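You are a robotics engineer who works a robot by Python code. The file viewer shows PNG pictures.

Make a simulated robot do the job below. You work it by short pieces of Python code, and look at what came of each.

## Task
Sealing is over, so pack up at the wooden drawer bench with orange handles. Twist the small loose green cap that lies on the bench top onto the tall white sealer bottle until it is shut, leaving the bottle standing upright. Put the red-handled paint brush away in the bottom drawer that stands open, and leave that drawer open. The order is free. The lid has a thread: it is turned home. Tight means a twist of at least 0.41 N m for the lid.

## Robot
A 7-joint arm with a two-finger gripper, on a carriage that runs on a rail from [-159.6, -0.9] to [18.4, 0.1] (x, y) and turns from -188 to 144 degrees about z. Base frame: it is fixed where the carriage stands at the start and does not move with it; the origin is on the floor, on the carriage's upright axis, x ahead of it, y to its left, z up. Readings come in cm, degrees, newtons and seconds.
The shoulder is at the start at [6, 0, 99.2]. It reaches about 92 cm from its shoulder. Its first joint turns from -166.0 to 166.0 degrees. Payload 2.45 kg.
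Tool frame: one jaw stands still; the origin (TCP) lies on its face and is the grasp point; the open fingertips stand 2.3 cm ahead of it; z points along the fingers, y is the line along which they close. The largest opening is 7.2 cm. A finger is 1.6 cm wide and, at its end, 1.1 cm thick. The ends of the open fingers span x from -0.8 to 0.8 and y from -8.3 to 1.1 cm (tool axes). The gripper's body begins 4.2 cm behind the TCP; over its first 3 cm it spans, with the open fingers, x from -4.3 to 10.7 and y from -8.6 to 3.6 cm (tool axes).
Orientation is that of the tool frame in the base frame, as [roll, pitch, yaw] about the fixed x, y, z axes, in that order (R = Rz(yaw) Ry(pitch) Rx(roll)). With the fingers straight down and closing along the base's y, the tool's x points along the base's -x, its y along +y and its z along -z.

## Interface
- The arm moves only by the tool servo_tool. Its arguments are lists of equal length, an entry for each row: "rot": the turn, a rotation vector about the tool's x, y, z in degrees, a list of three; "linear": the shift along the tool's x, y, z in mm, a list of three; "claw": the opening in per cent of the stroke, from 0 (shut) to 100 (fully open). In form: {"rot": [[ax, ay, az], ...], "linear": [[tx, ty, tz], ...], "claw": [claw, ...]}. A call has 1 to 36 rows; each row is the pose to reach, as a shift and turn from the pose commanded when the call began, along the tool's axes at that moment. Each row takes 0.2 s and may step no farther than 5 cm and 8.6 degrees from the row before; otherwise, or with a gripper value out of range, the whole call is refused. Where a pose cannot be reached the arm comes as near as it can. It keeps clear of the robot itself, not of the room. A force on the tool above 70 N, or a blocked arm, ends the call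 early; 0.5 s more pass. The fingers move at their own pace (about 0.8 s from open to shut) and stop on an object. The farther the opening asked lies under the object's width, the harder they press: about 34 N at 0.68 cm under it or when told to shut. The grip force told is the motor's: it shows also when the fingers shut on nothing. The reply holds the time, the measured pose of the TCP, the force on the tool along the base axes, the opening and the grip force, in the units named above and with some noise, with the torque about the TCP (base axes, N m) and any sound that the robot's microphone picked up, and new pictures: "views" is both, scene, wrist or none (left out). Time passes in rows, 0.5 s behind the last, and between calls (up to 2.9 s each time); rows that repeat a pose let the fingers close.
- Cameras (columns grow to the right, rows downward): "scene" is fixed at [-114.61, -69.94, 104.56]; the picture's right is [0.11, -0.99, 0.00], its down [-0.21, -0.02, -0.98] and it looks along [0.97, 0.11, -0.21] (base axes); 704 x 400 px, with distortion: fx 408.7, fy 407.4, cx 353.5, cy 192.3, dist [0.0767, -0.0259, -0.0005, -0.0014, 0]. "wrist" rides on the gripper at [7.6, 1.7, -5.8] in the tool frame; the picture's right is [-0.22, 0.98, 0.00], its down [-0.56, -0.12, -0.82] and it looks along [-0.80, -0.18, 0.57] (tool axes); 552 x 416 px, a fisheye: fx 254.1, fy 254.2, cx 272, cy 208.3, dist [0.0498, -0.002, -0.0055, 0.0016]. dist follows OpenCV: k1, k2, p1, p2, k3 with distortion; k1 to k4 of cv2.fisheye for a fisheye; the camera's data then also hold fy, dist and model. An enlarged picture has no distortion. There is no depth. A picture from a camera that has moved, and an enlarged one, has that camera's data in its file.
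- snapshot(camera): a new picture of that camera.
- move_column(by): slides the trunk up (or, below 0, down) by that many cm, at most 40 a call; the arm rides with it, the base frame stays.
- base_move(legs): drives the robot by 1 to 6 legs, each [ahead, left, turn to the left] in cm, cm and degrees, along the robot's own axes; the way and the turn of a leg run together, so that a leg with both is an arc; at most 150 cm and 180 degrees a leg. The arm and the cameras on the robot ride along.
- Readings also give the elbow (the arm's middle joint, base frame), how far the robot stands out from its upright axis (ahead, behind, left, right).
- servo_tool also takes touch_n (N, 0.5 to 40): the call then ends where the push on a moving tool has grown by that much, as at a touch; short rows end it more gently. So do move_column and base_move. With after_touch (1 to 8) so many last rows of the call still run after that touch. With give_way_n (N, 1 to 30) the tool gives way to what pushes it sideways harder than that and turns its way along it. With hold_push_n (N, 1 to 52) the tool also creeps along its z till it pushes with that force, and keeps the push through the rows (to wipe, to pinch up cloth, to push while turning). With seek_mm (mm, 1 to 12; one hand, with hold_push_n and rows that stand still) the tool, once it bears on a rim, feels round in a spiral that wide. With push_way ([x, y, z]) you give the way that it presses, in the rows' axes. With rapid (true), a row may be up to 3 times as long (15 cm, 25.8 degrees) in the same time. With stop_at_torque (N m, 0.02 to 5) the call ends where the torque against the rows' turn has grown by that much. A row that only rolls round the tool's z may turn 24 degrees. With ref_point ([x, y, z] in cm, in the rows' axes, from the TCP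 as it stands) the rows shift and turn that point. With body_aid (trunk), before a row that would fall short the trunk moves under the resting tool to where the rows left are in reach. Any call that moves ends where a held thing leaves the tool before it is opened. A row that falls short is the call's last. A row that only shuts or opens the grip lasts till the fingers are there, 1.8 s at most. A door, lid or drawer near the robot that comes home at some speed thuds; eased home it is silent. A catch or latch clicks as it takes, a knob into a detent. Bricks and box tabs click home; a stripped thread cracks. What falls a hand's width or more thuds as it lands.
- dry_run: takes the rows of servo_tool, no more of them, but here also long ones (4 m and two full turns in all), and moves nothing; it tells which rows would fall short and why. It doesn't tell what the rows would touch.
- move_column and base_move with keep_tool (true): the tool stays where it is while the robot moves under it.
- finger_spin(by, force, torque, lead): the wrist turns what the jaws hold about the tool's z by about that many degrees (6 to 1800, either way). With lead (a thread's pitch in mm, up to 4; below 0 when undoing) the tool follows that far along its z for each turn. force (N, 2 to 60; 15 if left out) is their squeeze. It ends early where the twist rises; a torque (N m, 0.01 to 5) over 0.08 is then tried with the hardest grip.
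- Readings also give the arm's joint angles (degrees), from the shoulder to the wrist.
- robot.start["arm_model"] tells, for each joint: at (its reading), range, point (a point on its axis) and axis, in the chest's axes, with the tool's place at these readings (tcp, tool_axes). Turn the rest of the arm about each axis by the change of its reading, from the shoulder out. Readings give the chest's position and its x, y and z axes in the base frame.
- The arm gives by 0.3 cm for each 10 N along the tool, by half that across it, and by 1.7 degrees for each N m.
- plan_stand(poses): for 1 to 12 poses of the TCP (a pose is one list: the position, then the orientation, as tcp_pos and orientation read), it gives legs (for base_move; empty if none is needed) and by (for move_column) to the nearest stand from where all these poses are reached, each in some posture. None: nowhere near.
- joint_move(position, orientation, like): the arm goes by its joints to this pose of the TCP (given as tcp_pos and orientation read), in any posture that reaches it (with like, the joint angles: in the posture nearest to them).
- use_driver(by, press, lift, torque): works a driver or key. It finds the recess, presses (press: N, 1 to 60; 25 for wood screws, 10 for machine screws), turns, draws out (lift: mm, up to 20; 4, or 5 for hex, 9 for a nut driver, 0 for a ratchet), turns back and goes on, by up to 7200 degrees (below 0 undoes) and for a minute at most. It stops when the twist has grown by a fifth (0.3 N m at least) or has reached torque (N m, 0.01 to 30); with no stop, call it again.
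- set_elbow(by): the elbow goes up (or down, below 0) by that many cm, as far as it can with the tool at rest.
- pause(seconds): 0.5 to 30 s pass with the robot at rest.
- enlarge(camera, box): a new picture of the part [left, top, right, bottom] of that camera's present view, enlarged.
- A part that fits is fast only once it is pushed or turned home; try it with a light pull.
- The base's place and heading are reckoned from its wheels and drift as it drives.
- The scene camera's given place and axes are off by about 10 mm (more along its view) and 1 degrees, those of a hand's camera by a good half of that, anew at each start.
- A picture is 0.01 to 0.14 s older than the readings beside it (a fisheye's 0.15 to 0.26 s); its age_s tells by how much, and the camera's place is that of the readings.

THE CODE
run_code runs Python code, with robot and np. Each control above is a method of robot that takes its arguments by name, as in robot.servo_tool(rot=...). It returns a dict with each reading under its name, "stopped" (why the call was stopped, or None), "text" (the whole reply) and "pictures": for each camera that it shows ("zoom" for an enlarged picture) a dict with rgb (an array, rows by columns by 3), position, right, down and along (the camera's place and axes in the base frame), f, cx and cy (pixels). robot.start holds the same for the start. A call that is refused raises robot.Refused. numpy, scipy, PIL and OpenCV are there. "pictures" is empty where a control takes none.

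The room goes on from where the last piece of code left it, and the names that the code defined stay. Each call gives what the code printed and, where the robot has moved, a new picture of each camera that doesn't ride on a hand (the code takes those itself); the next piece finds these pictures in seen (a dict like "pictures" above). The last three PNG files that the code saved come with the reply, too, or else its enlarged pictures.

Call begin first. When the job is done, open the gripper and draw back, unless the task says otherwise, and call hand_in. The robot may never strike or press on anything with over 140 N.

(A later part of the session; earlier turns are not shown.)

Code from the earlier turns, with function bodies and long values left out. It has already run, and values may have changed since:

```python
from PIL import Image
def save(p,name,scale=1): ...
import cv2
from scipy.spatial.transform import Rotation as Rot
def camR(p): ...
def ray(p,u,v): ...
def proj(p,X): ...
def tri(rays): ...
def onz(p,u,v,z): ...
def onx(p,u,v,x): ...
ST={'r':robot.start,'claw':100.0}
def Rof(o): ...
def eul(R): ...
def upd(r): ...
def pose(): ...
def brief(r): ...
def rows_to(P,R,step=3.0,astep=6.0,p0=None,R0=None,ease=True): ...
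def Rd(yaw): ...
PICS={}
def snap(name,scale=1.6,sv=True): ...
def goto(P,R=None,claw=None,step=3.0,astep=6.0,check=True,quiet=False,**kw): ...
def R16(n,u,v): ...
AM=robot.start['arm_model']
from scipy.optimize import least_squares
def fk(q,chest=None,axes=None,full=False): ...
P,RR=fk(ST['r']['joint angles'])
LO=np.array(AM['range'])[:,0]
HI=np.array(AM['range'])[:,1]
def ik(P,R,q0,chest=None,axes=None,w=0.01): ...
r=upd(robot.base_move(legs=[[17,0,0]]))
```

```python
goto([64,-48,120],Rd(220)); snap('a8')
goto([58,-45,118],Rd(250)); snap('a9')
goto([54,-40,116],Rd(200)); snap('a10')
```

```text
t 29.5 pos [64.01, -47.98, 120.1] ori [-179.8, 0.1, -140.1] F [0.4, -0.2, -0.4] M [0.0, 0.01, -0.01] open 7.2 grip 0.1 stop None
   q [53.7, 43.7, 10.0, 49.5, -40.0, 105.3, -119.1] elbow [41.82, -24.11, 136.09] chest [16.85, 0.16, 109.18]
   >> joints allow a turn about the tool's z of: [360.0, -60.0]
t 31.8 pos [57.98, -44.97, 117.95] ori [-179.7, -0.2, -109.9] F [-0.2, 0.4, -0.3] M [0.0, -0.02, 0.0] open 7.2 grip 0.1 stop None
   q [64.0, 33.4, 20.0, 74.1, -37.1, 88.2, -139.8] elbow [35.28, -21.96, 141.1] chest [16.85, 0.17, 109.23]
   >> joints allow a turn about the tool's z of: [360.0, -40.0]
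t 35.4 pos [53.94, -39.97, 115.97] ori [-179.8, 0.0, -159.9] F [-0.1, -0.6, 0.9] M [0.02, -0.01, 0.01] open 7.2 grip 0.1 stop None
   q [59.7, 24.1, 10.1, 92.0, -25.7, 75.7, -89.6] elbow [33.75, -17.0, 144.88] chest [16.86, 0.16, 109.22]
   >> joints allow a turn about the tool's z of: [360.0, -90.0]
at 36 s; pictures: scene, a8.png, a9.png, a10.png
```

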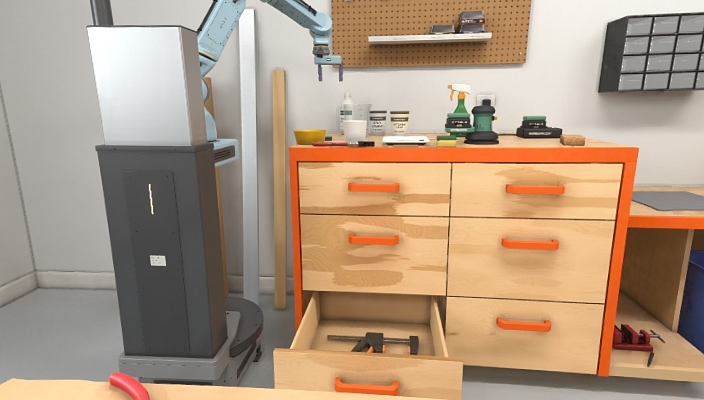

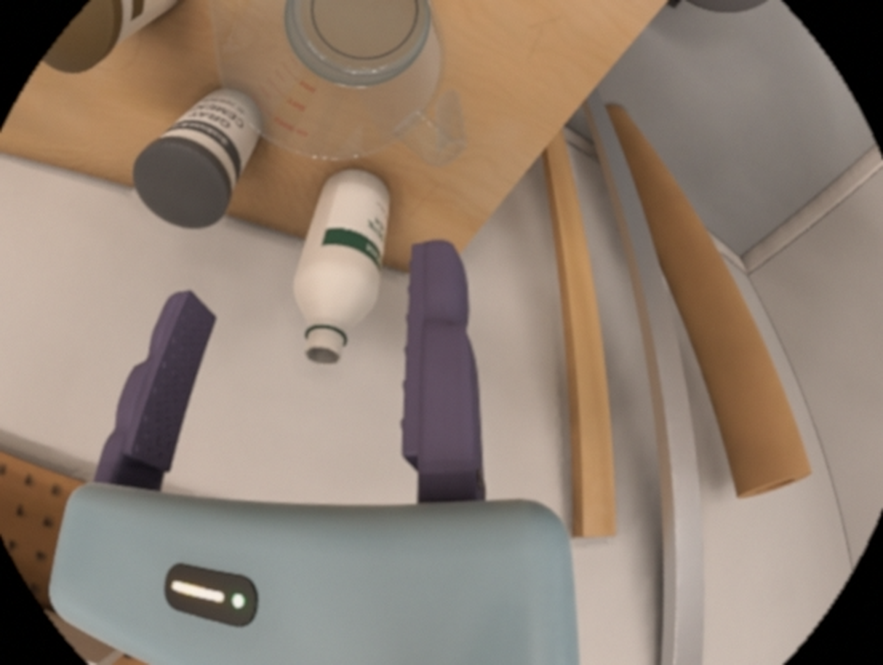

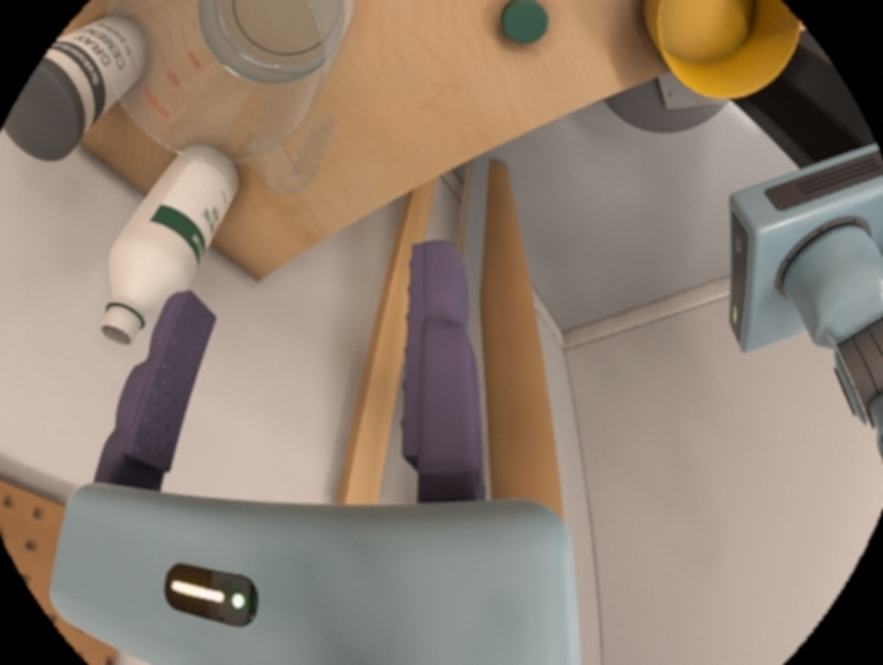

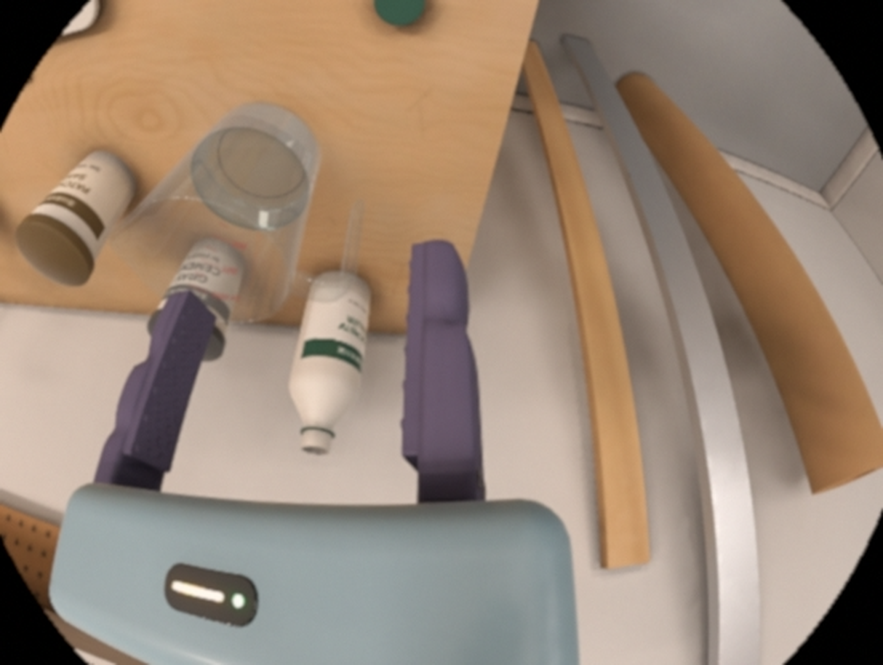

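```python
OBS={'corner':{'a1':(516,361),'a2':(513,321),'a5':(534,216),'a6':(735,130),'a9':(258,281),'w0':(505/1.5*1.6,371/1.5*1.6)},
'bottle':{'a3':(347,422),'a4':(311,338),'a5':(378,326),'a6':(659,326),'a8':(323,355),'a9':(116,336),'a10':(315,449)},
'cap':{'a1':(414.5,200),'a2':(382,96),'a3':(297,119.5),'a9':(525,22)},
'cement':{'a1':(343,396),'a2':(306,357),'a3':(254,362),'a4':(219,280),'a5':(227,246),'a7':(687,186),'a8':(181,185)},
'sand':{'a1':(252,367),'a4':(116,237),'a5':(82,179),'a6':(335,324),'a7':(542,287),'a10':(53,251)},
'screw':{'a4':(364,493),'a6':(826,528)},
'pegcorner':{'a4':(388,457),'a6':(846,457)},
'corner2':{'a4':(48,338),'a5':(20,332),'a6':(331,449),'a7':(629,428)},
'knot':{'a1':(290,279),'a2':(237,211),'a3':(190,228),'a4':(152,135),'a7':(458,163),'a10':(151,120)},
'stickL':{'a1':(646,513),'a2':(672,495),'a3':(606,505),'a4':(613,429),'a5':(789,449),'a8':(575,538),'a10':(604,568)},
'stickR':{'a1':(682,505),'a2':(715,488),'a3':(650,498),'a4':(667,420),'a5':(850,432),'a8':(617,535),'a10':(651,563)},
'button':{'a1':(84,161),'a6':(72,208),'a7':(272,311),'w0':(189/1.5*1.6,236/1.5*1.6)},
}
CAL=np.zeros(6)
def corr(p,c=None):
    if c is None: c=CAL
    R=camR(p); q=dict(p)
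    q['position']=np.array(p['position'])+R.T@c[:3]
    R2=Rot.from_rotvec(c[3:],degrees=True).as_matrix().T@R
    q['right'],q['down'],q['along']=R2
    return q
names=list(OBS)
X0=np.array([tri([R16(n,*uv) for n,uv in OBS[k].items()])[0] for k in names])
def res(x,det=False):
    c=x[:6]; X=x[6:].reshape(-1,3); o=[]
    for k,Xk in zip(names,X):
        for n,uv in OBS[k].items():
            e=proj(corr(PICS[n],c),Xk)-(np.array(uv)/1.6-0.3); o+=list(e/0.7)
            if det and np.abs(e).max()>1.2: print(k,n,e)
    return np.r_[o,c[:3]/0.4,c[3:]/0.5]
s=least_squares(res,np.r_[np.zeros(6),X0.ravel()],loss='soft_l1')
res(s.x,True)
cov=np.linalg.inv(s.jac.T@s.jac); sd=np.sqrt(np.diag(cov))
print('cal',s.x[:6],sd[:6],'rms',np.sqrt(np.mean(s.fun**2)),np.sqrt(np.mean(res(np.r_[np.zeros(6),X0.ravel()])**2)))
for k,a,b,c in zip(names,X0,s.x[6:].reshape(-1,3),sd[6:].reshape(-1,3)): print(k,a,b,c)
CAL=s.x[:6].copy()
```

```text
bottle a3 [-0.1   1.21]
corner2 a7 [-0.35 -1.31]
knot a2 [4.55 0.63]
knot a3 [ 2.22 -0.27]
knot a4 [6.45 1.27]
knot a10 [-1.21 -0.55]
stickL a5 [1.88 0.18]
stickL a10 [-1.45 -0.38]
stickR a10 [-1.54 -0.22]
cal [ 0.47 -0.08 -0.1  -0.42  0.28 -0.22] [0.12 0.34 0.24 0.1  0.14 0.12] rms 1.2645768923235876 1.8264266757779086
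corner [ 91.57 -33.37  90.65] [ 91.57 -32.76  90.99] [0.32 0.14 0.53]
bottle [ 83.12 -47.35 110.19] [ 83.41 -46.82 110.29] [0.15 0.09 0.43]
cap [ 51.57 -42.66  91.45] [ 51.58 -42.18  91.9 ] [0.07 0.08 0.45]
cement [ 79.62 -62.24 100.84] [ 79.75 -61.56 101.31] [0.19 0.19 0.47]
sand [ 67.32 -72.01 101.01] [ 67.82 -71.74 101.13] [0.11 0.21 0.45]
screw [ 89.47 -41.89 126.42] [ 90.1  -41.4  126.53] [0.49 0.14 0.43]
pegcorner [ 89.13 -39.28 122.62] [ 89.8  -38.79 122.67] [0.48 0.12 0.43]
corner2 [  94.29 -152.93   87.04] [  94.6  -150.51   88.25] [1.99 6.33 2.28]
knot [ 60.59 -64.16  91.1 ] [ 61.56 -64.01  90.49] [0.15 0.22 0.5 ]
stickL [ 92.42 -15.02 121.11] [ 92.22 -14.32 121.36] [0.27 0.19 0.43]
stickR [ 90.73  -9.37 121.41] [ 90.47  -8.74 121.67] [0.22 0.18 0.43]
button [ 31.78 -79.38  92.13] [ 32.37 -79.39  92.19] [0.13 0.17 0.45]
at 36 s; pictures: none, as the robot has not moved
```

```python
OBS.pop('knot'); names=list(OBS)
X0=np.array([tri([R16(n,*uv) for n,uv in OBS[k].items()])[0] for k in names])
s=least_squares(res,np.r_[np.zeros(6),X0.ravel()],loss='soft_l1')
cov=np.linalg.inv(s.jac.T@s.jac); sd=np.sqrt(np.diag(cov))
print('cal',s.x[:6],sd[:6],'rms',np.sqrt(np.mean(s.fun**2)))
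for k,a,b,c in zip(names,X0,s.x[6:].reshape(-1,3),sd[6:].reshape(-1,3)): print(k,a,b,c)
CAL=s.x[:6].copy()
def zoom(box,name=None,cam='wrist'):
    z=robot.enlarge(camera=cam,box=list(map(int,box)))['pictures']['zoom']; z['tcp']=pose(); z['box']=box
    if name: PICS[name]=z; save(z,name+'.png')
    return z
z=zoom([60,120,340,330],'f1')
print({a:(b if a!='rgb' else b.shape) for a,b in z.items()})
print(PICS['a10']['right'],PICS['a10']['along'],PICS['a10']['position'])
```

```text
cal [ 0.53 -0.08 -0.1  -0.38  0.19 -0.23] [0.12 0.34 0.24 0.1  0.14 0.12] rms 0.7128759080142242
corner [ 91.57 -33.37  90.65] [ 91.6  -32.78  90.92] [0.32 0.14 0.53]
bottle [ 83.12 -47.35 110.19] [ 83.41 -46.82 110.27] [0.15 0.09 0.43]
cap [ 51.57 -42.66  91.45] [ 51.55 -42.17  91.88] [0.07 0.08 0.45]
cement [ 79.62 -62.24 100.84] [ 79.77 -61.6  101.25] [0.2  0.19 0.48]
sand [ 67.32 -72.01 101.01] [ 67.81 -71.78 101.09] [0.11 0.21 0.45]
screw [ 89.47 -41.89 126.42] [ 90.13 -41.41 126.49] [0.5  0.14 0.42]
pegcorner [ 89.13 -39.28 122.62] [ 89.81 -38.79 122.63] [0.48 0.12 0.43]
corner2 [  94.29 -152.93   87.04] [  94.81 -151.66   87.86] [1.98 6.36 2.29]
stickL [ 92.42 -15.02 121.11] [ 92.22 -14.34 121.32] [0.27 0.19 0.43]
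stickR [ 90.73  -9.37 121.41] [ 90.48  -8.75 121.61] [0.22 0.18 0.43]
button [ 31.78 -79.38  92.13] [ 32.32 -79.39  92.17] [0.13 0.17 0.45]
{'position': array([ 46.2 , -40.97, 121.82]), 'right': array([-0.13,  0.99, -0.  ]), 'down': array([0.57, 0.08, 0.82]), 'along': array([ 0.81,  0.11, -0.57]), 'f': 381.6, 'cx': 440.0, 'cy': 237.0, 'age_s': 0.176, 'rgb': (552, 552, 3), 'tcp': (array([ 53.93, -39.96, 115.98]), array([[-0.94, -0.34,  0.  ],
       [-0.34,  0.94, -0.  ],
       [ 0.  , -0.  , -1.  ]])), 'box': [60, 120, 340, 330]}
[-0.13  0.99 -0.  ] [ 0.81  0.11 -0.57] [ 46.2  -40.97 121.82]
at 36 s; pictures: f1.png
```

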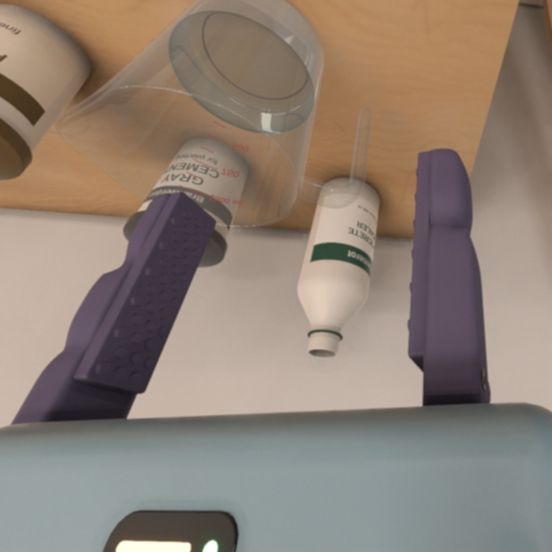

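```python
from PIL import ImageDraw
def t2w(p,X): P,R=p['tcp']; return np.array(X,float)@R.T+P
def overlay(p,sets,name,scale=1.6):
    im=Image.fromarray(p['rgb']); im=im.resize((int(im.width*scale),int(im.height*scale)),Image.LANCZOS); d=ImageDraw.Draw(im)
    for uv,col in sets:
        for u,v in np.atleast_2d(uv):
            u=(u+0.5)*scale-0.5; v=(v+0.5)*scale-0.5; d.ellipse([u-1.2,v-1.2,u+1.2,v+1.2],fill=col)
    im.save(name)
pts=[[x,y,zz] for x in (-.8,.8) for y in (0,-7.2) for zz in (2.3,1,0,-1,-2.3)]
z=PICS['f1']
overlay(z,[(proj(z,t2w(z,pts)),'red'),(proj(corr(z),t2w(z,pts)),'lime')],'o.png',2)
print(proj(corr(z),t2w(z,pts)))
```

```text
[[426.67 178.96]
 [425.86 212.14]
 [425.16 240.83]
 [424.38 272.8 ]
 [423.22 320.27]
 [221.82 210.11]
 [208.83 241.77]
 [197.73 268.84]
 [185.5  298.65]
 [167.62 342.24]
 [412.7  139.63]
 [410.73 174.23]
 [409.   204.62]
 [407.04 239.  ]
 [404.07 291.07]
 [186.83 178.39]
 [169.98 211.65]
 [155.4  240.43]
 [139.14 272.5 ]
 [115.   320.14]]
at 36 s; pictures: o.png
```

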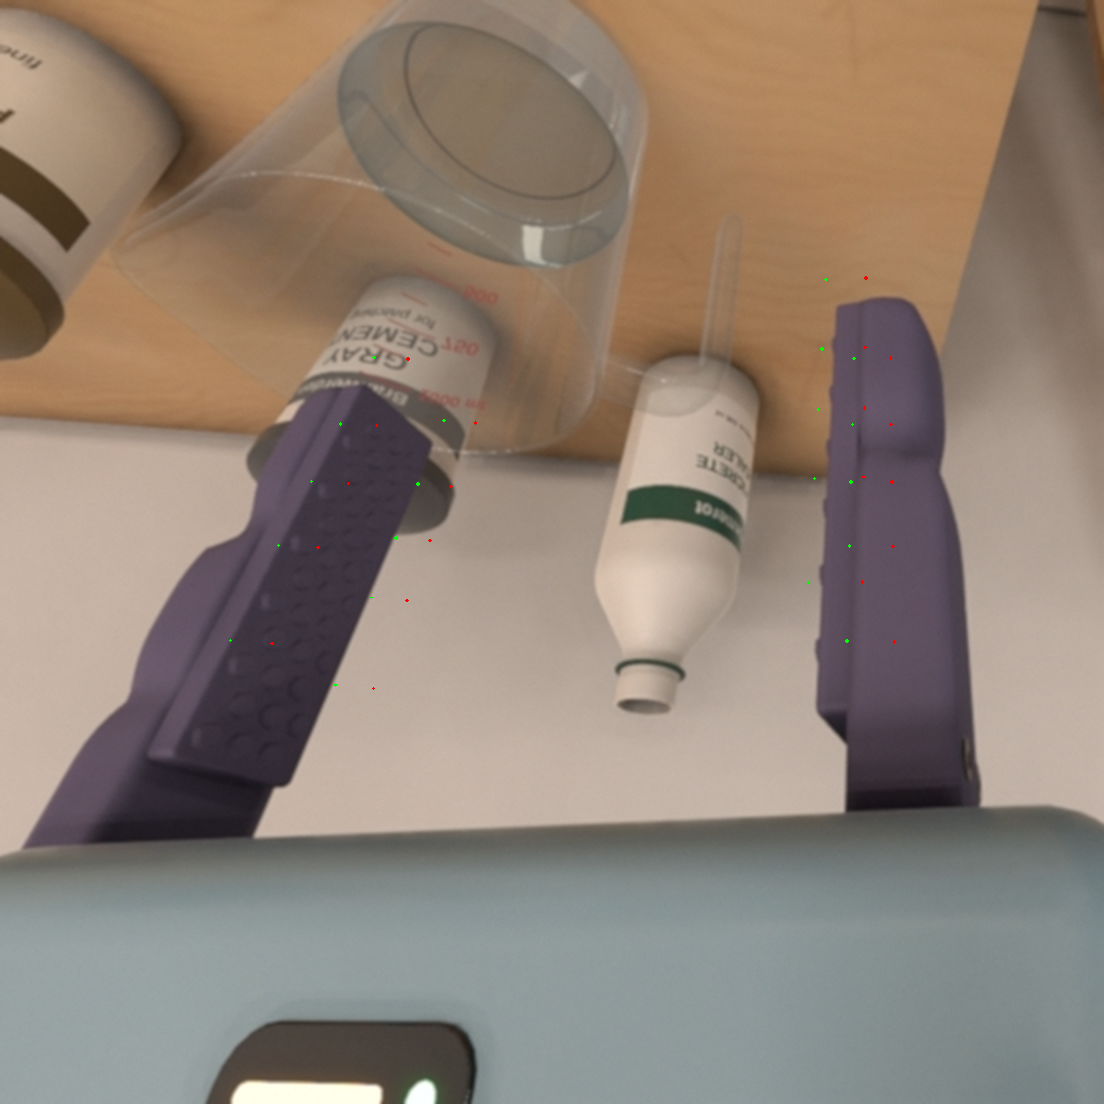

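```python
FT=[([.8,0,2.3],(418.5,152.5)),([.8,-7.2,2.3],(181.5,192.5)),([-.8,-7.2,2.3],(215.5,221.5))]
def res2(x):
    z=PICS['f1']
    return np.r_[res(x),np.concatenate([(proj(corr(z,x[:6]),t2w(z,a))-b)/2.0 for a,b in FT])]
s=least_squares(res2,s.x,loss='soft_l1')
cov=np.linalg.inv(s.jac.T@s.jac); sd=np.sqrt(np.diag(cov))
print('cal',s.x[:6],sd[:6],'rms',np.sqrt(np.mean(s.fun**2)),s.fun[-6:])
for k,a,b,c in zip(names,X0,s.x[6:].reshape(-1,3),sd[6:].reshape(-1,3)): print(k,a,b,c)
CAL=s.x[:6].copy()
def C16(n,u,v): return ray(corr(PICS[n]),u/1.6-.3,v/1.6-.3)
def Z16(n,u,v,zz): return onz(corr(PICS[n]),u/1.6-.3,v/1.6-.3,zz)
print('jug handle low end',tri([C16('a5',375,33),C16('a6',492,68),C16('a9',330,116),C16('a10',359,197),C16('a4',304,135)]))
print('jug handle top bend',tri([C16('a5',357,94),C16('a6',522,135),C16('a9',292,190),C16('a10',345,290),C16('a8',445,158)]))
print('jug base centre',[Z16(*a,91) for a in [('a6',404,125),('a7',477,52),('a10',258,162)]])
print('jug rim',[Z16('a7',u,v,104.5) for u,v in [(391,125),(603,115),(490,218)]])
print('edge',[Z16(*a,90.4) for a in [('a5',516,10),('a2',470,10),('a1',490,140),('a9',470,160),('a9',600,100)]])
```

```text
cal [ 0.46 -0.5   0.21 -0.37  0.25 -0.2 ] [0.07 0.05 0.07 0.1  0.11 0.1 ] rms 0.7493699908022979 [-2.28  0.18  0.05 -0.6   1.24  0.5 ]
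corner [ 91.57 -33.37  90.65] [ 91.61 -32.78  90.38] [0.32 0.14 0.34]
bottle [ 83.12 -47.35 110.19] [ 83.4  -46.84 109.74] [0.15 0.07 0.11]
cap [ 51.57 -42.66  91.45] [ 51.57 -42.19  91.32] [0.07 0.07 0.19]
cement [ 79.62 -62.24 100.84] [ 79.76 -61.6  100.72] [0.2  0.18 0.24]
sand [ 67.32 -72.01 101.01] [ 67.8  -71.76 100.57] [0.1  0.21 0.17]
screw [ 89.47 -41.89 126.42] [ 90.07 -41.43 125.98] [0.44 0.14 0.1 ]
pegcorner [ 89.13 -39.28 122.62] [ 89.76 -38.82 122.12] [0.44 0.12 0.12]
corner2 [  94.29 -152.93   87.04] [  94.71 -151.13   87.43] [2.   6.37 2.27]
stickL [ 92.42 -15.02 121.11] [ 92.25 -14.35 120.79] [0.27 0.19 0.13]
stickR [ 90.73  -9.37 121.41] [ 90.49  -8.77 121.1 ] [0.21 0.18 0.12]
button [ 31.78 -79.38  92.13] [ 32.33 -79.39  91.62] [0.13 0.17 0.18]
jug handle low end (array([ 67.73, -44.1 ,  92.68]), [0.17, 0.11, 0.19, 0.11, 0.37])
jug handle top bend (array([ 68.94, -44.22, 102.39]), [0.47, 0.21, 0.4, 0.25, 0.09])
jug base centre [array([ 65.07, -53.04,  91.  ]), array([ 65.23, -52.89,  91.  ]), array([ 65.67, -53.49,  91.  ])]
jug rim [array([ 59.62, -51.78, 104.5 ]), array([ 71.16, -53.13, 104.5 ]), array([ 63.99, -59.52, 104.5 ])]
edge [array([ 68.68, -32.7 ,  90.4 ]), array([ 45.44, -32.79,  90.4 ]), array([ 45.93, -32.68,  90.4 ]), array([ 61.27, -32.94,  90.4 ]), array([ 48.59, -33.06,  90.4 ])]
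at 36 s; pictures: none, as the robot has not moved
```

```python
goto([56,-28,120],Rd(180),quiet=True)
r=upd(robot.base_move(legs=[[1.2,0,0],[0,0,-20]])); brief(r); print(r['robot x, y, heading'])
r=upd(robot.move_column(by=1.2)); brief(r)
def Rt(az,tilt):  # fingers lean by tilt toward azimuth az, camera on the near side
    return Rot.from_euler('z',az,degrees=True).as_matrix()@Rot.from_euler('y',-tilt,degrees=True).as_matrix()@Rd(180)
B0=np.array([83.4,-46.84,109.74])
RG=Rt(-35,32); print(RG)
def tcp_for(pt,R,local): return np.array(pt,float)-R@np.array(local,float)
goto(tcp_for(B0,RG,[0,-3.2,7.5]),RG); snap('b1')
```

```text
t 39.4 pos [44.87, -39.87, 120.19] ori [179.8, -0.3, 159.8] F [0.0, -0.1, 1.0] M [0.01, 0.02, 0.02] open 7.2 grip 0.0 stop None
   q [48.3, 12.6, 9.2, 101.6, -24.4, 78.3, -60.4] elbow [29.01, -13.38, 147.88] chest [17.98, 0.04, 109.31]
[18.25, -0.08, -20.1]
t 40.2 pos [45.02, -39.85, 121.42] ori [179.9, -0.3, 159.8] F [-0.8, 0.0, 0.0] M [0.0, -0.01, 0.01] open 7.2 grip 0.2 stop None
   q [48.2, 12.6, 9.1, 101.4, -24.6, 78.7, -60.5] elbow [28.74, -13.26, 149.01] chest [17.97, 0.25, 110.26]
[[-0.69  0.57  0.43]
 [ 0.49  0.82 -0.3 ]
 [-0.53  0.   -0.85]]
t 44.3 pos [81.81, -41.94, 116.07] ori [180.0, 31.8, 145.1] F [-0.3, 0.7, -0.7] M [-0.02, 0.01, -0.02] open 7.2 grip 0.1 stop None
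   q [17.0, 40.6, 4.9, 68.9, -17.5, 45.2, -7.6] elbow [47.13, -19.27, 138.78] chest [17.97, 0.23, 110.26]
   >> joints allow a turn about the tool's z of: [230.0, -190.0]
at 45 s; pictures: scene, b1.png
```

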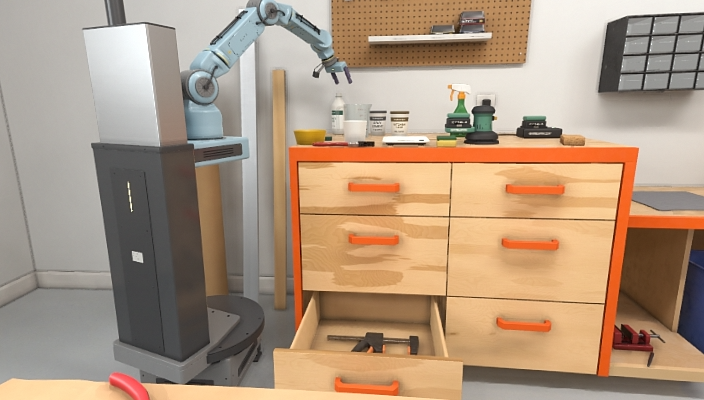

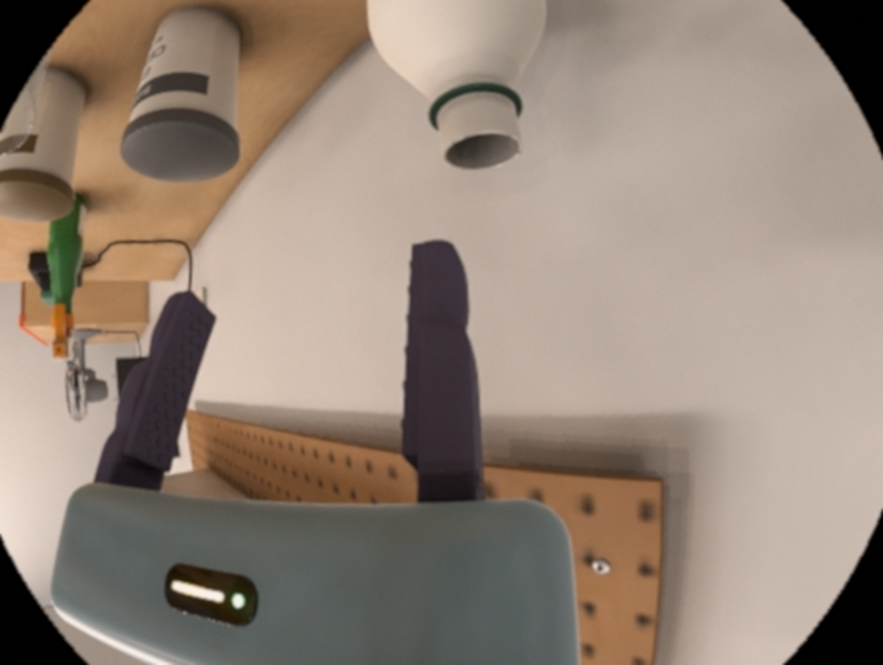

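```python
z=zoom([290,85,400,150],'s_b1','scene')
z2=zoom([230,10,370,130],'b1z')
print(proj(corr(PICS['b1']),B0)*1.6, proj(corr(PICS['b1']),[79.76,-61.6,100.72])*1.6, proj(corr(PICS['b1']),[90.07,-41.43,125.98])*1.6)
print(Z16('b1',482,151,109.74))
r=upd(robot.pause(seconds=1)); brief(r)
```

```text
[340.3 181.2] [179.22 146.03] [598.86 565.27]
[ 86.26 -42.34 109.74]
t 45.8 pos [81.78, -41.92, 116.05] ori [180.0, 31.8, 145.1] F [-0.7, 0.0, 0.0] M [0.02, 0.02, 0.01] open 7.2 grip 0.1 stop None
   q [17.0, 40.6, 4.9, 69.0, -17.5, 45.2, -7.6] elbow [47.13, -19.27, 138.78] chest [17.97, 0.24, 110.25]
   >> mean force: [0.13, 0.37, 0.19]
at 46 s; pictures: scene, s_b1.png, b1z.png
```

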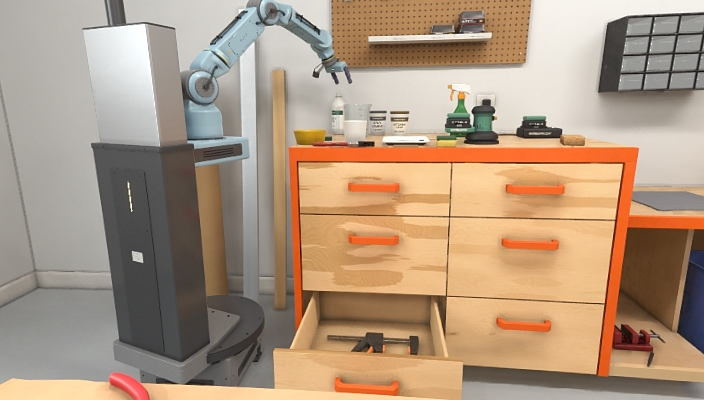

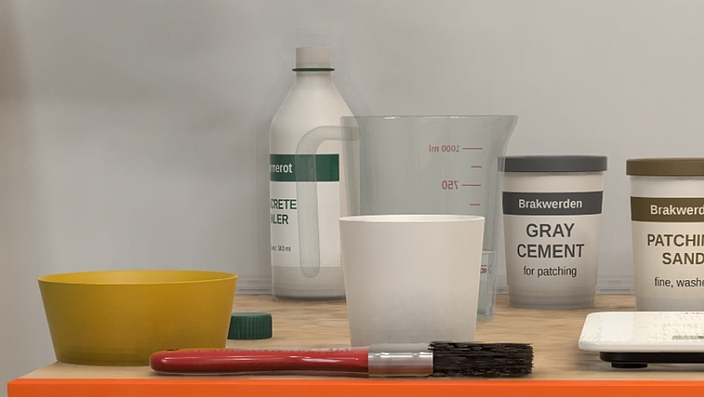

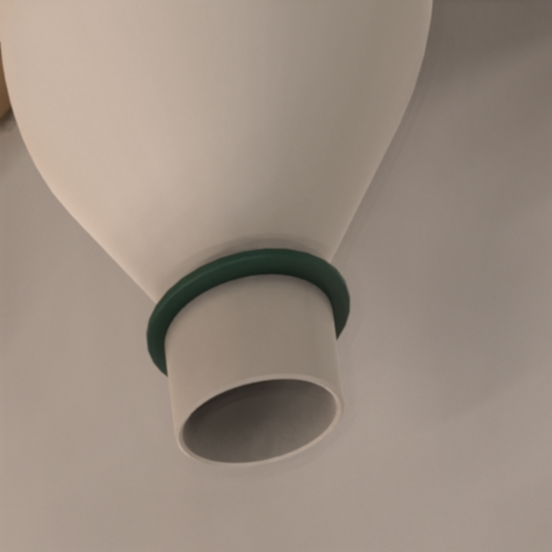

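```python
B1=np.array([86.26,-42.34,109.74])
goto(tcp_for(B1,RG,[0,-3.2,7.5]),RG,step=2); snap('b2')
z2=zoom([150,40,290,160],'b2z')
z=zoom([290,85,400,150],'s_b2','scene')
```

```text
t 47.1 pos [84.93, -37.5, 116.15] ori [179.7, 32.1, 144.8] F [-1.1, 1.2, 0.4] M [0.0, 0.01, -0.01] open 7.2 grip 0.0 stop None
   q [10.7, 40.8, 2.5, 68.3, -18.9, 45.4, -1.8] elbow [48.94, -16.71, 138.58] chest [17.98, 0.25, 110.25]
   >> joints allow a turn about the tool's z of: [230.0, -190.0]
at 48 s; pictures: scene, b2.png, b2z.png, s_b2.png
```

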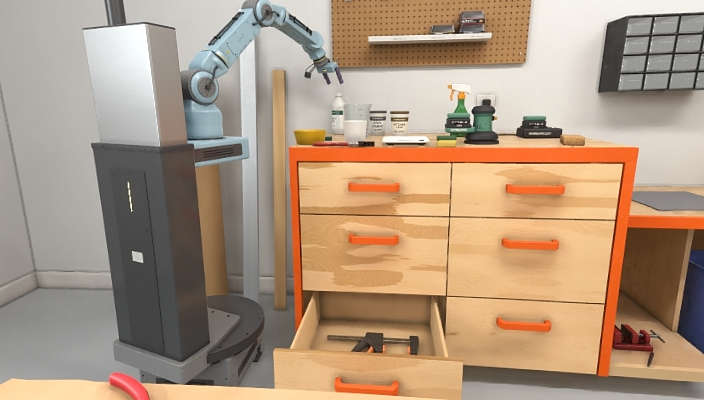

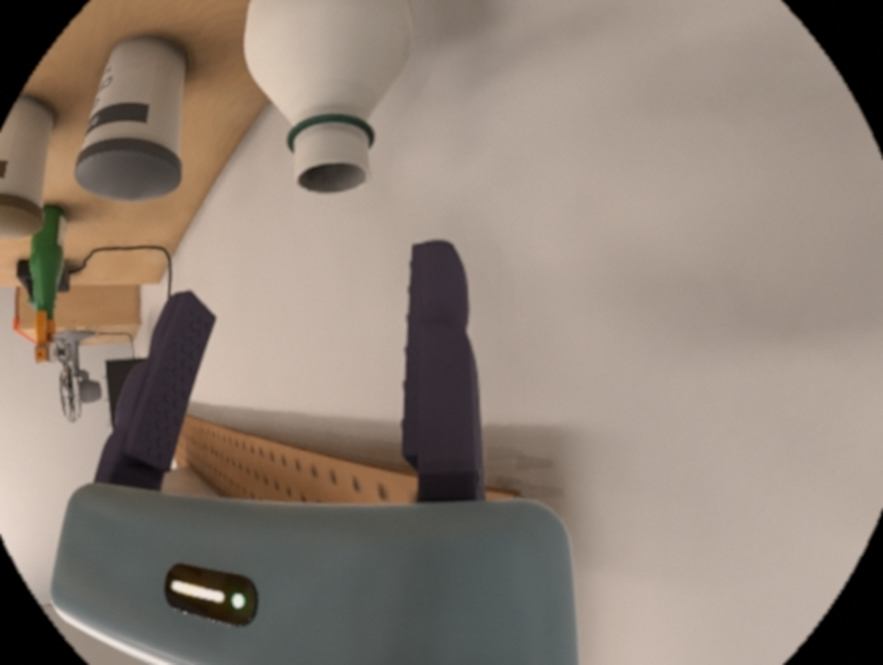

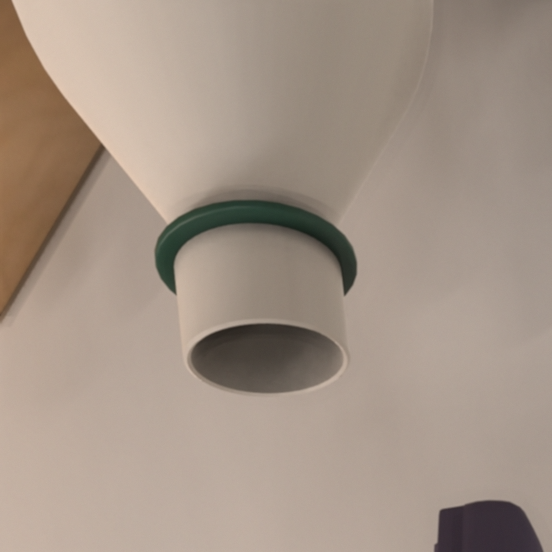

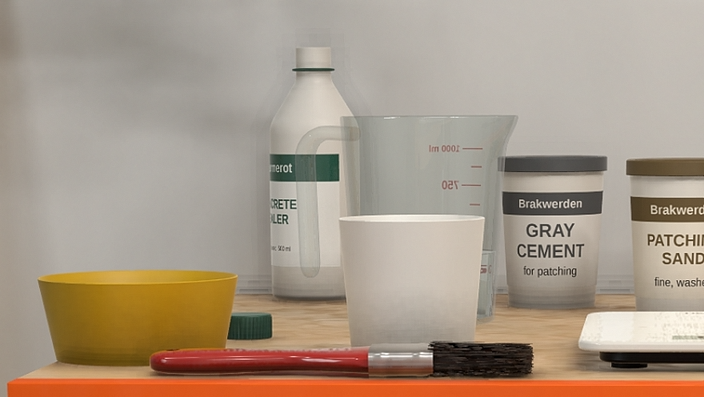

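```python
from scipy.ndimage import map_coordinates, gaussian_filter
def circ(c,r,n=72,a0=0,a1=360):
    a=np.radians(np.linspace(a0,a1,n,endpoint=False)); return np.array(c)+r*np.stack([np.cos(a),np.sin(a),0*a],1)
def ell_edges(p,cen,ax,ang=0,pol=1,w=7,n=60,chan=None):
    g=p['rgb'].astype(float); g=g.mean(2) if chan is None else g@np.array(chan,float); g=gaussian_filter(g,1.0)
    out=[]; ca,sa=np.cos(np.radians(ang)),np.sin(np.radians(ang)); M=np.array([[ca,-sa],[sa,ca]])
    for t in np.linspace(0,2*np.pi,n,endpoint=False):
        q=np.array(cen)+M@np.array([ax[0]*np.cos(t),ax[1]*np.sin(t)]); nn=M@np.array([np.cos(t)/ax[0],np.sin(t)/ax[1]]); nn/=np.linalg.norm(nn)
        ss=np.arange(-w,w+.01,.25); pp=q+ss[:,None]*nn; v=map_coordinates(g,[pp[:,1],pp[:,0]],order=1)
        d=pol*np.gradient(v); i=np.argmax(d); out.append(pp[i])
    return np.array(out)
def fitcirc(obs,x0,fix={}):
    rays=[[ray(corr(p),*uv) for uv in pts] for p,pts in obs]
    free=[i for i in range(4) if i not in fix]
    def full(y):
        x=np.array(x0,float); x[free]=y
        for i,v in fix.items(): x[i]=v
        return x
    def f(y):
        x=full(y); o=[]
        for (p,pts) in obs:
            cc=proj(corr(p),circ(x[:3],x[3],720))
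            for uv in pts:
                i=np.argmin(((cc-uv)**2).sum(1)); tt=cc[(i+1)%720]-cc[i-1]; tt/=np.linalg.norm(tt); o.append(tt[0]*(uv-cc[i])[1]-tt[1]*(uv-cc[i])[0])
        return np.array(o)
    s=least_squares(f,np.array(x0,float)[free],loss='soft_l1',diff_step=1e-4)
    return full(s.x),float(np.median(np.abs(s.fun)))
e1=ell_edges(PICS['b1z'],(259,421),(80,39),-14); e2=ell_edges(PICS['b2z'],(266,358),(78,34),1)
x0=[86.2,-42.4,109.7,1.2]
print(fitcirc([(PICS['b1z'],e1),(PICS['b2z'],e2)],x0))
print(fitcirc([(PICS['b1z'],e1)],x0,{2:109.74}),fitcirc([(PICS['b2z'],e2)],x0,{2:109.74}))
x,_=fitcirc([(PICS['b2z'],e2)],x0,{2:109.74})
p=PICS['b2z']
overlay(p,[(e2,'red'),(proj(corr(p),circ(x[:3],x[3]+.07)),'lime'),(proj(corr(p),circ(x[:3]-[0,0,1.55],x[3]+.07)),'cyan'),(proj(corr(p),circ(x[:3]-[0,0,1.7],1.6)),'yellow')],'o.png',1.6)
```

```text
(array([ 86.04, -42.16, 109.92,   1.27]), 3.083784620226819)
(array([ 86.41, -42.41, 109.74,   1.3 ]), 0.09581843208112276) (array([ 86.16, -42.36, 109.74,   1.29]), 0.23052018001169555)
at 48 s; pictures: o.png
```

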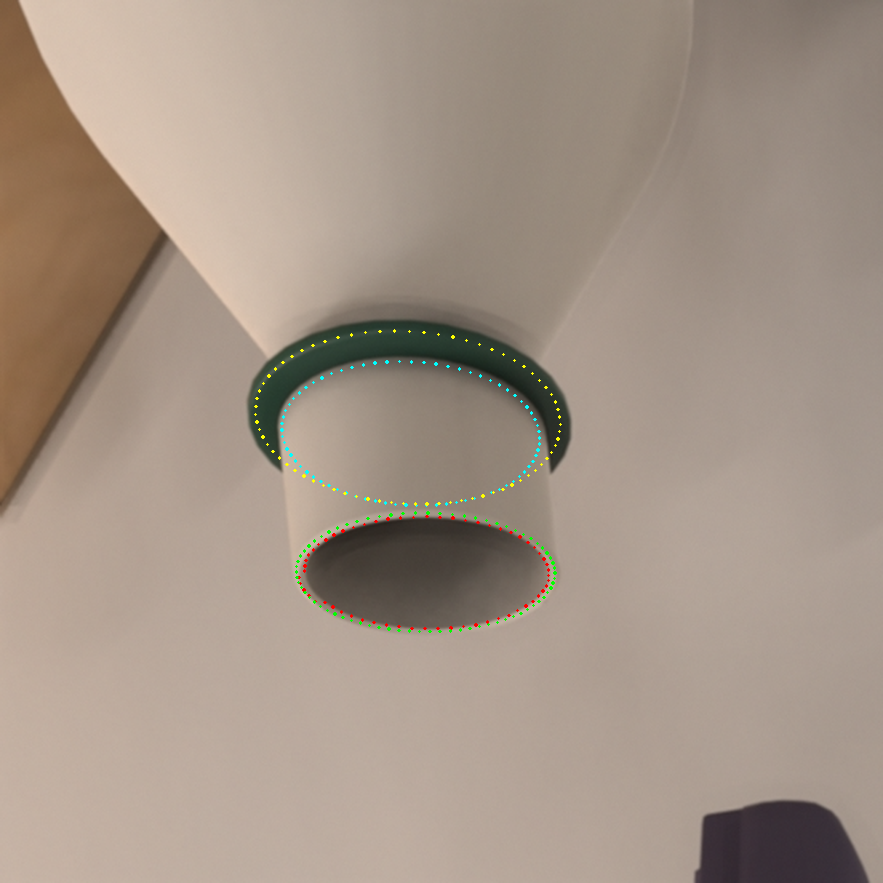

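```python
B1=np.array([86.2,-42.36,109.78])
goto(tcp_for(B1,RG,[0,-2.6,4.0]),RG,step=1.2,touch_n=4)
snap('b3',sv=False)
p=PICS['b3']; uv=proj(corr(p),B1); print(uv)
z=zoom([uv[0]-75,uv[1]-75,uv[0]+75,uv[1]+75],'b3z')
def autoell(p,c,r,pol=1,w=14,chan=None):
    cc=proj(corr(p),circ(c,r,60)).astype(np.float32); e=cv2.fitEllipse(cc)
    pts=ell_edges(p,e[0],(e[1][0]/2,e[1][1]/2),e[2],pol,w,chan=chan)
    for _ in range(2):
        e=cv2.fitEllipse(pts.astype(np.float32)); pts=ell_edges(p,e[0],(e[1][0]/2,e[1][1]/2),e[2],pol,6,chan=chan)
    return pts
e3=autoell(z,B1,1.29)
x,err=fitcirc([(z,e3)],list(B1)+[1.29],{3:1.29}); print(x,err, fitcirc([(z,e3)],list(B1)+[1.29],{2:109.78}))
P,R=pose(); print('in tool',R.T@(x[:3]-P))
overlay(z,[(e3,'red')],'b3z.png',1.3)
```

```text
t 49.5 pos [86.08, -39.07, 113.06] ori [-179.9, 31.7, 145.1] F [-0.4, 0.0, 0.2] M [-0.03, 0.02, 0.0] open 7.2 grip 0.0 stop None
   q [11.4, 44.8, 2.6, 65.6, -18.6, 44.3, -2.4] elbow [50.43, -17.99, 136.52] chest [17.99, 0.24, 110.25]
   >> joints allow a turn about the tool's z of: [220.0, -190.0]
[211.71 151.59]
[ 86.12 -42.4  109.65   1.29] 0.48956407891248144 (array([ 85.9 , -42.05, 109.78,   1.25]), 0.4904824240990599)
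in tool [ 0.15 -2.7   3.98]
at 50 s; pictures: scene, b3z.png
```

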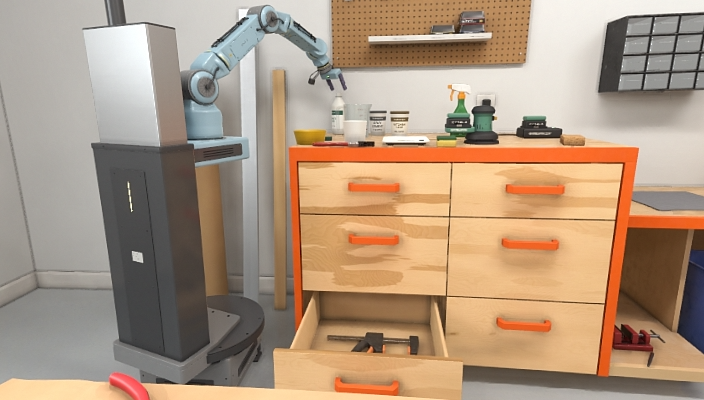

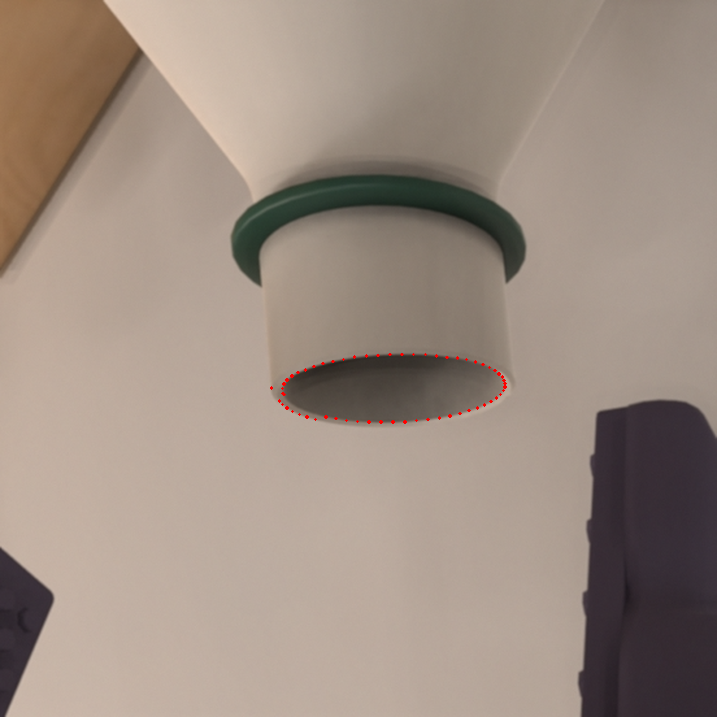

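```python
B1=np.array([86.15,-42.44,109.66])
goto(tcp_for(B1,RG,[0,-1.9,1.15]),RG,step=0.8,touch_n=3)
snap('b4',sv=False)
p=PICS['b4']; uv=proj(corr(p),B1); print(uv)
z=zoom([uv[0]-75,uv[1]-85,uv[0]+75,uv[1]+65],'b4z')
overlay(z,[(proj(corr(z),circ(B1,1.4)),'lime')],'b4z.png',1.3)
P,R=pose(); print('in tool',R.T@(B1-P))
zs=zoom([305,65,375,135],'s_b4','scene')
```

```text
t 51.8 pos [86.54, -40.59, 110.55] ori [-179.9, 32.2, 144.8] F [-0.3, 0.0, 0.1] M [-0.01, -0.02, -0.03] open 7.2 grip 0.0 stop None
   q [12.2, 48.1, 2.6, 63.8, -18.1, 42.0, -2.1] elbow [51.26, -19.22, 134.67] chest [17.96, 0.24, 110.26]
   >> joints allow a turn about the tool's z of: [220.0, -190.0]
[218.67 190.12]
in tool [-0.17 -1.75  1.16]
at 52 s; pictures: scene, b4z.png, s_b4.png
```

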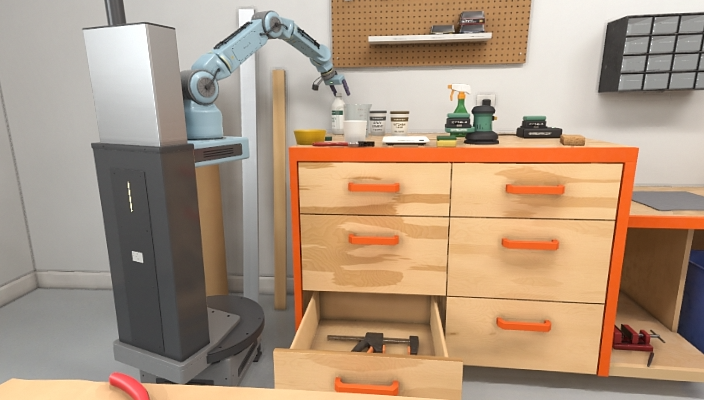

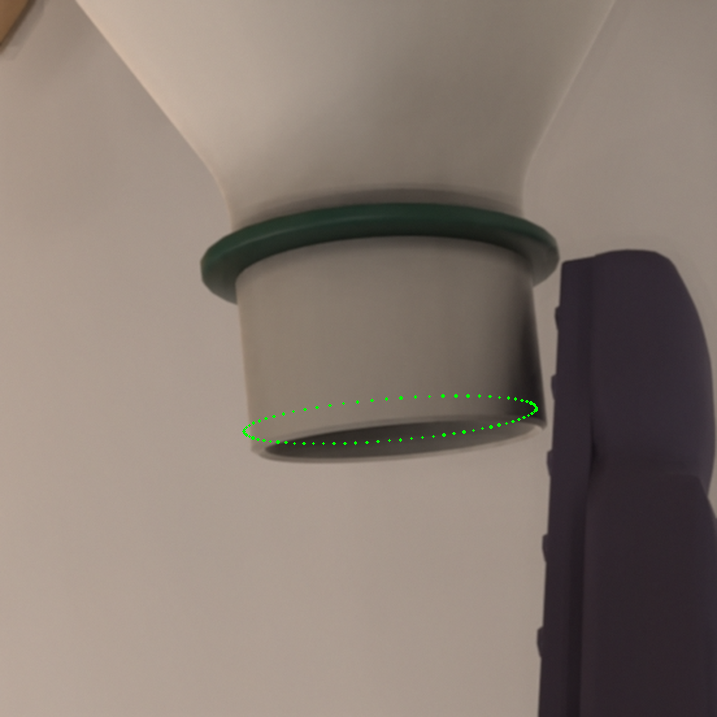

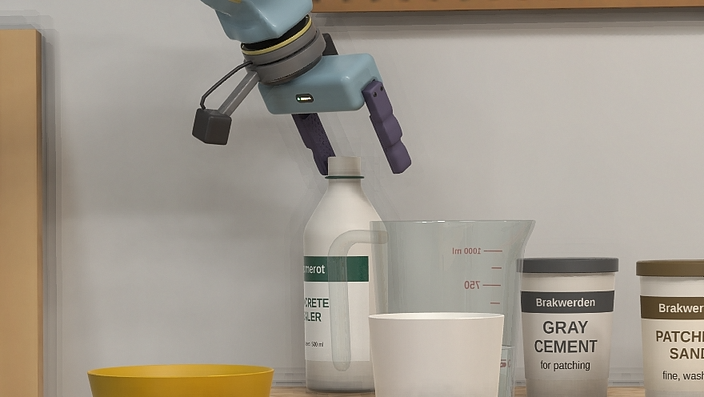

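```python
def rel(dt=None,dw=None,n=2,claw=None,hold=0,quiet=False,**kw):
    P,R=pose(); d=np.zeros(3)
    if dt is not None: d+=np.array(dt,float)
    if dw is not None: d+=R.T@np.array(dw,float)
    if claw is not None: ST['claw']=float(claw)
    s=np.arange(1,n+1)/n
    if n>=5: s=3*s**2-2*s**3
    s=np.r_[s,np.ones(hold)]
    r=upd(robot.servo_tool(rot=[[0,0,0]]*len(s),linear=[list(map(float,d*10*t)) for t in s],claw=[ST['claw']]*len(s),**kw))
    if not quiet or r['stopped']: brief(r)
    return r
def grip(cms,**kw):
    cl=[float(np.clip(c/7.2*100,0,100)) for c in cms]; ST['claw']=cl[-1]
    r=upd(robot.servo_tool(rot=[[0,0,0]]*len(cl),linear=[[0,0,0]]*len(cl),claw=cl,**kw)); brief(r); return r
rel(dt=[0,-0.2,0],dw=[0,0,0.13],claw=50,hold=3)
z=zoom([150,105,300,255],'b5z')
grip([3.2,2.8,2.4,2.0,2.0,2.0])
z=zoom([150,105,300,255],'b6z')
```

```text
t 53.4 pos [86.63, -40.68, 110.77] ori [-179.9, 32.2, 144.8] F [-0.3, -0.2, -0.5] M [0.01, -0.01, -0.01] open 3.61 grip 0.1 stop None
   q [12.2, 48.1, 2.6, 63.5, -18.1, 42.3, -2.3] elbow [51.68, -19.27, 134.11] chest [17.97, 0.24, 110.25]
   >> mean force: [-0.12, 0.05, 0.25]
   >> joints allow a turn about the tool's z of: [220.0, -190.0]
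t 55.4 pos [86.59, -40.73, 110.77] ori [-179.8, 32.2, 144.8] F [0.0, -0.3, 0.4] M [-0.01, 0.01, -0.01] open 2.76 grip 32.9 stop None
   q [12.2, 48.1, 2.6, 63.5, -18.1, 42.3, -2.3] elbow [51.45, -19.26, 134.65] chest [17.97, 0.24, 110.25]
   >> mean force: [-0.39, -0.29, 0.13]
   >> joints allow a turn about the tool's z of: [220.0, -190.0]
at 55 s; pictures: scene, b5z.png, b6z.png
```

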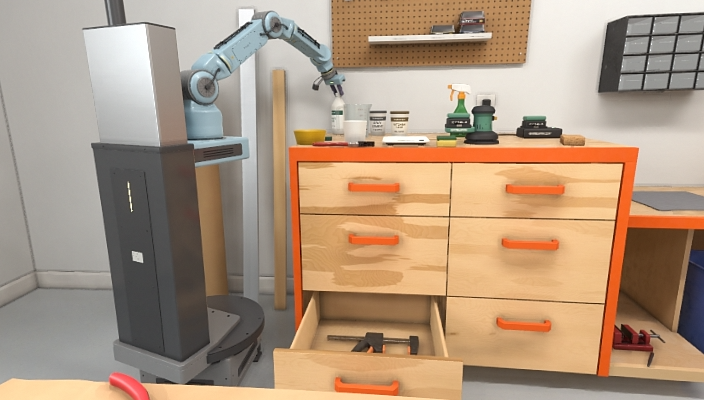

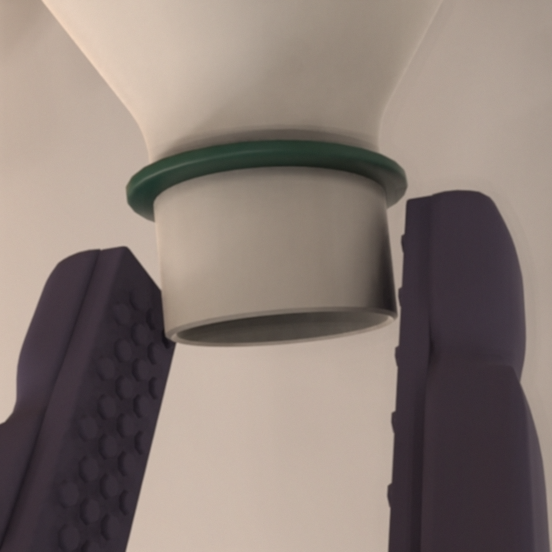

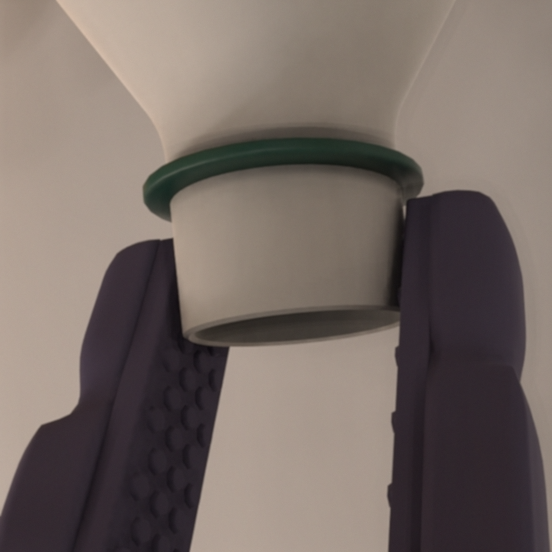

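```python
PG,RGm=pose()
rel(dw=[0,0,1.5],n=6,hold=4)
z=zoom([150,105,300,255],'b7z')
zs=zoom([305,75,375,145],'s_b7','scene')
```

```text
t 57.5 pos [86.74, -40.76, 112.3] ori [-179.9, 32.2, 144.8] F [-0.3, -1.0, -2.9] M [0.06, -0.03, 0.0] open 2.76 grip 33.1 stop None
   q [12.2, 47.4, 2.6, 62.2, -18.4, 44.7, -3.3] elbow [50.96, -19.43, 134.95] chest [17.99, 0.23, 110.25]
   >> mean force: [0.2, -0.1, -3.49]
   >> joints allow a turn about the tool's z of: [220.0, -190.0]
at 58 s; pictures: scene, b7z.png, s_b7.png
```

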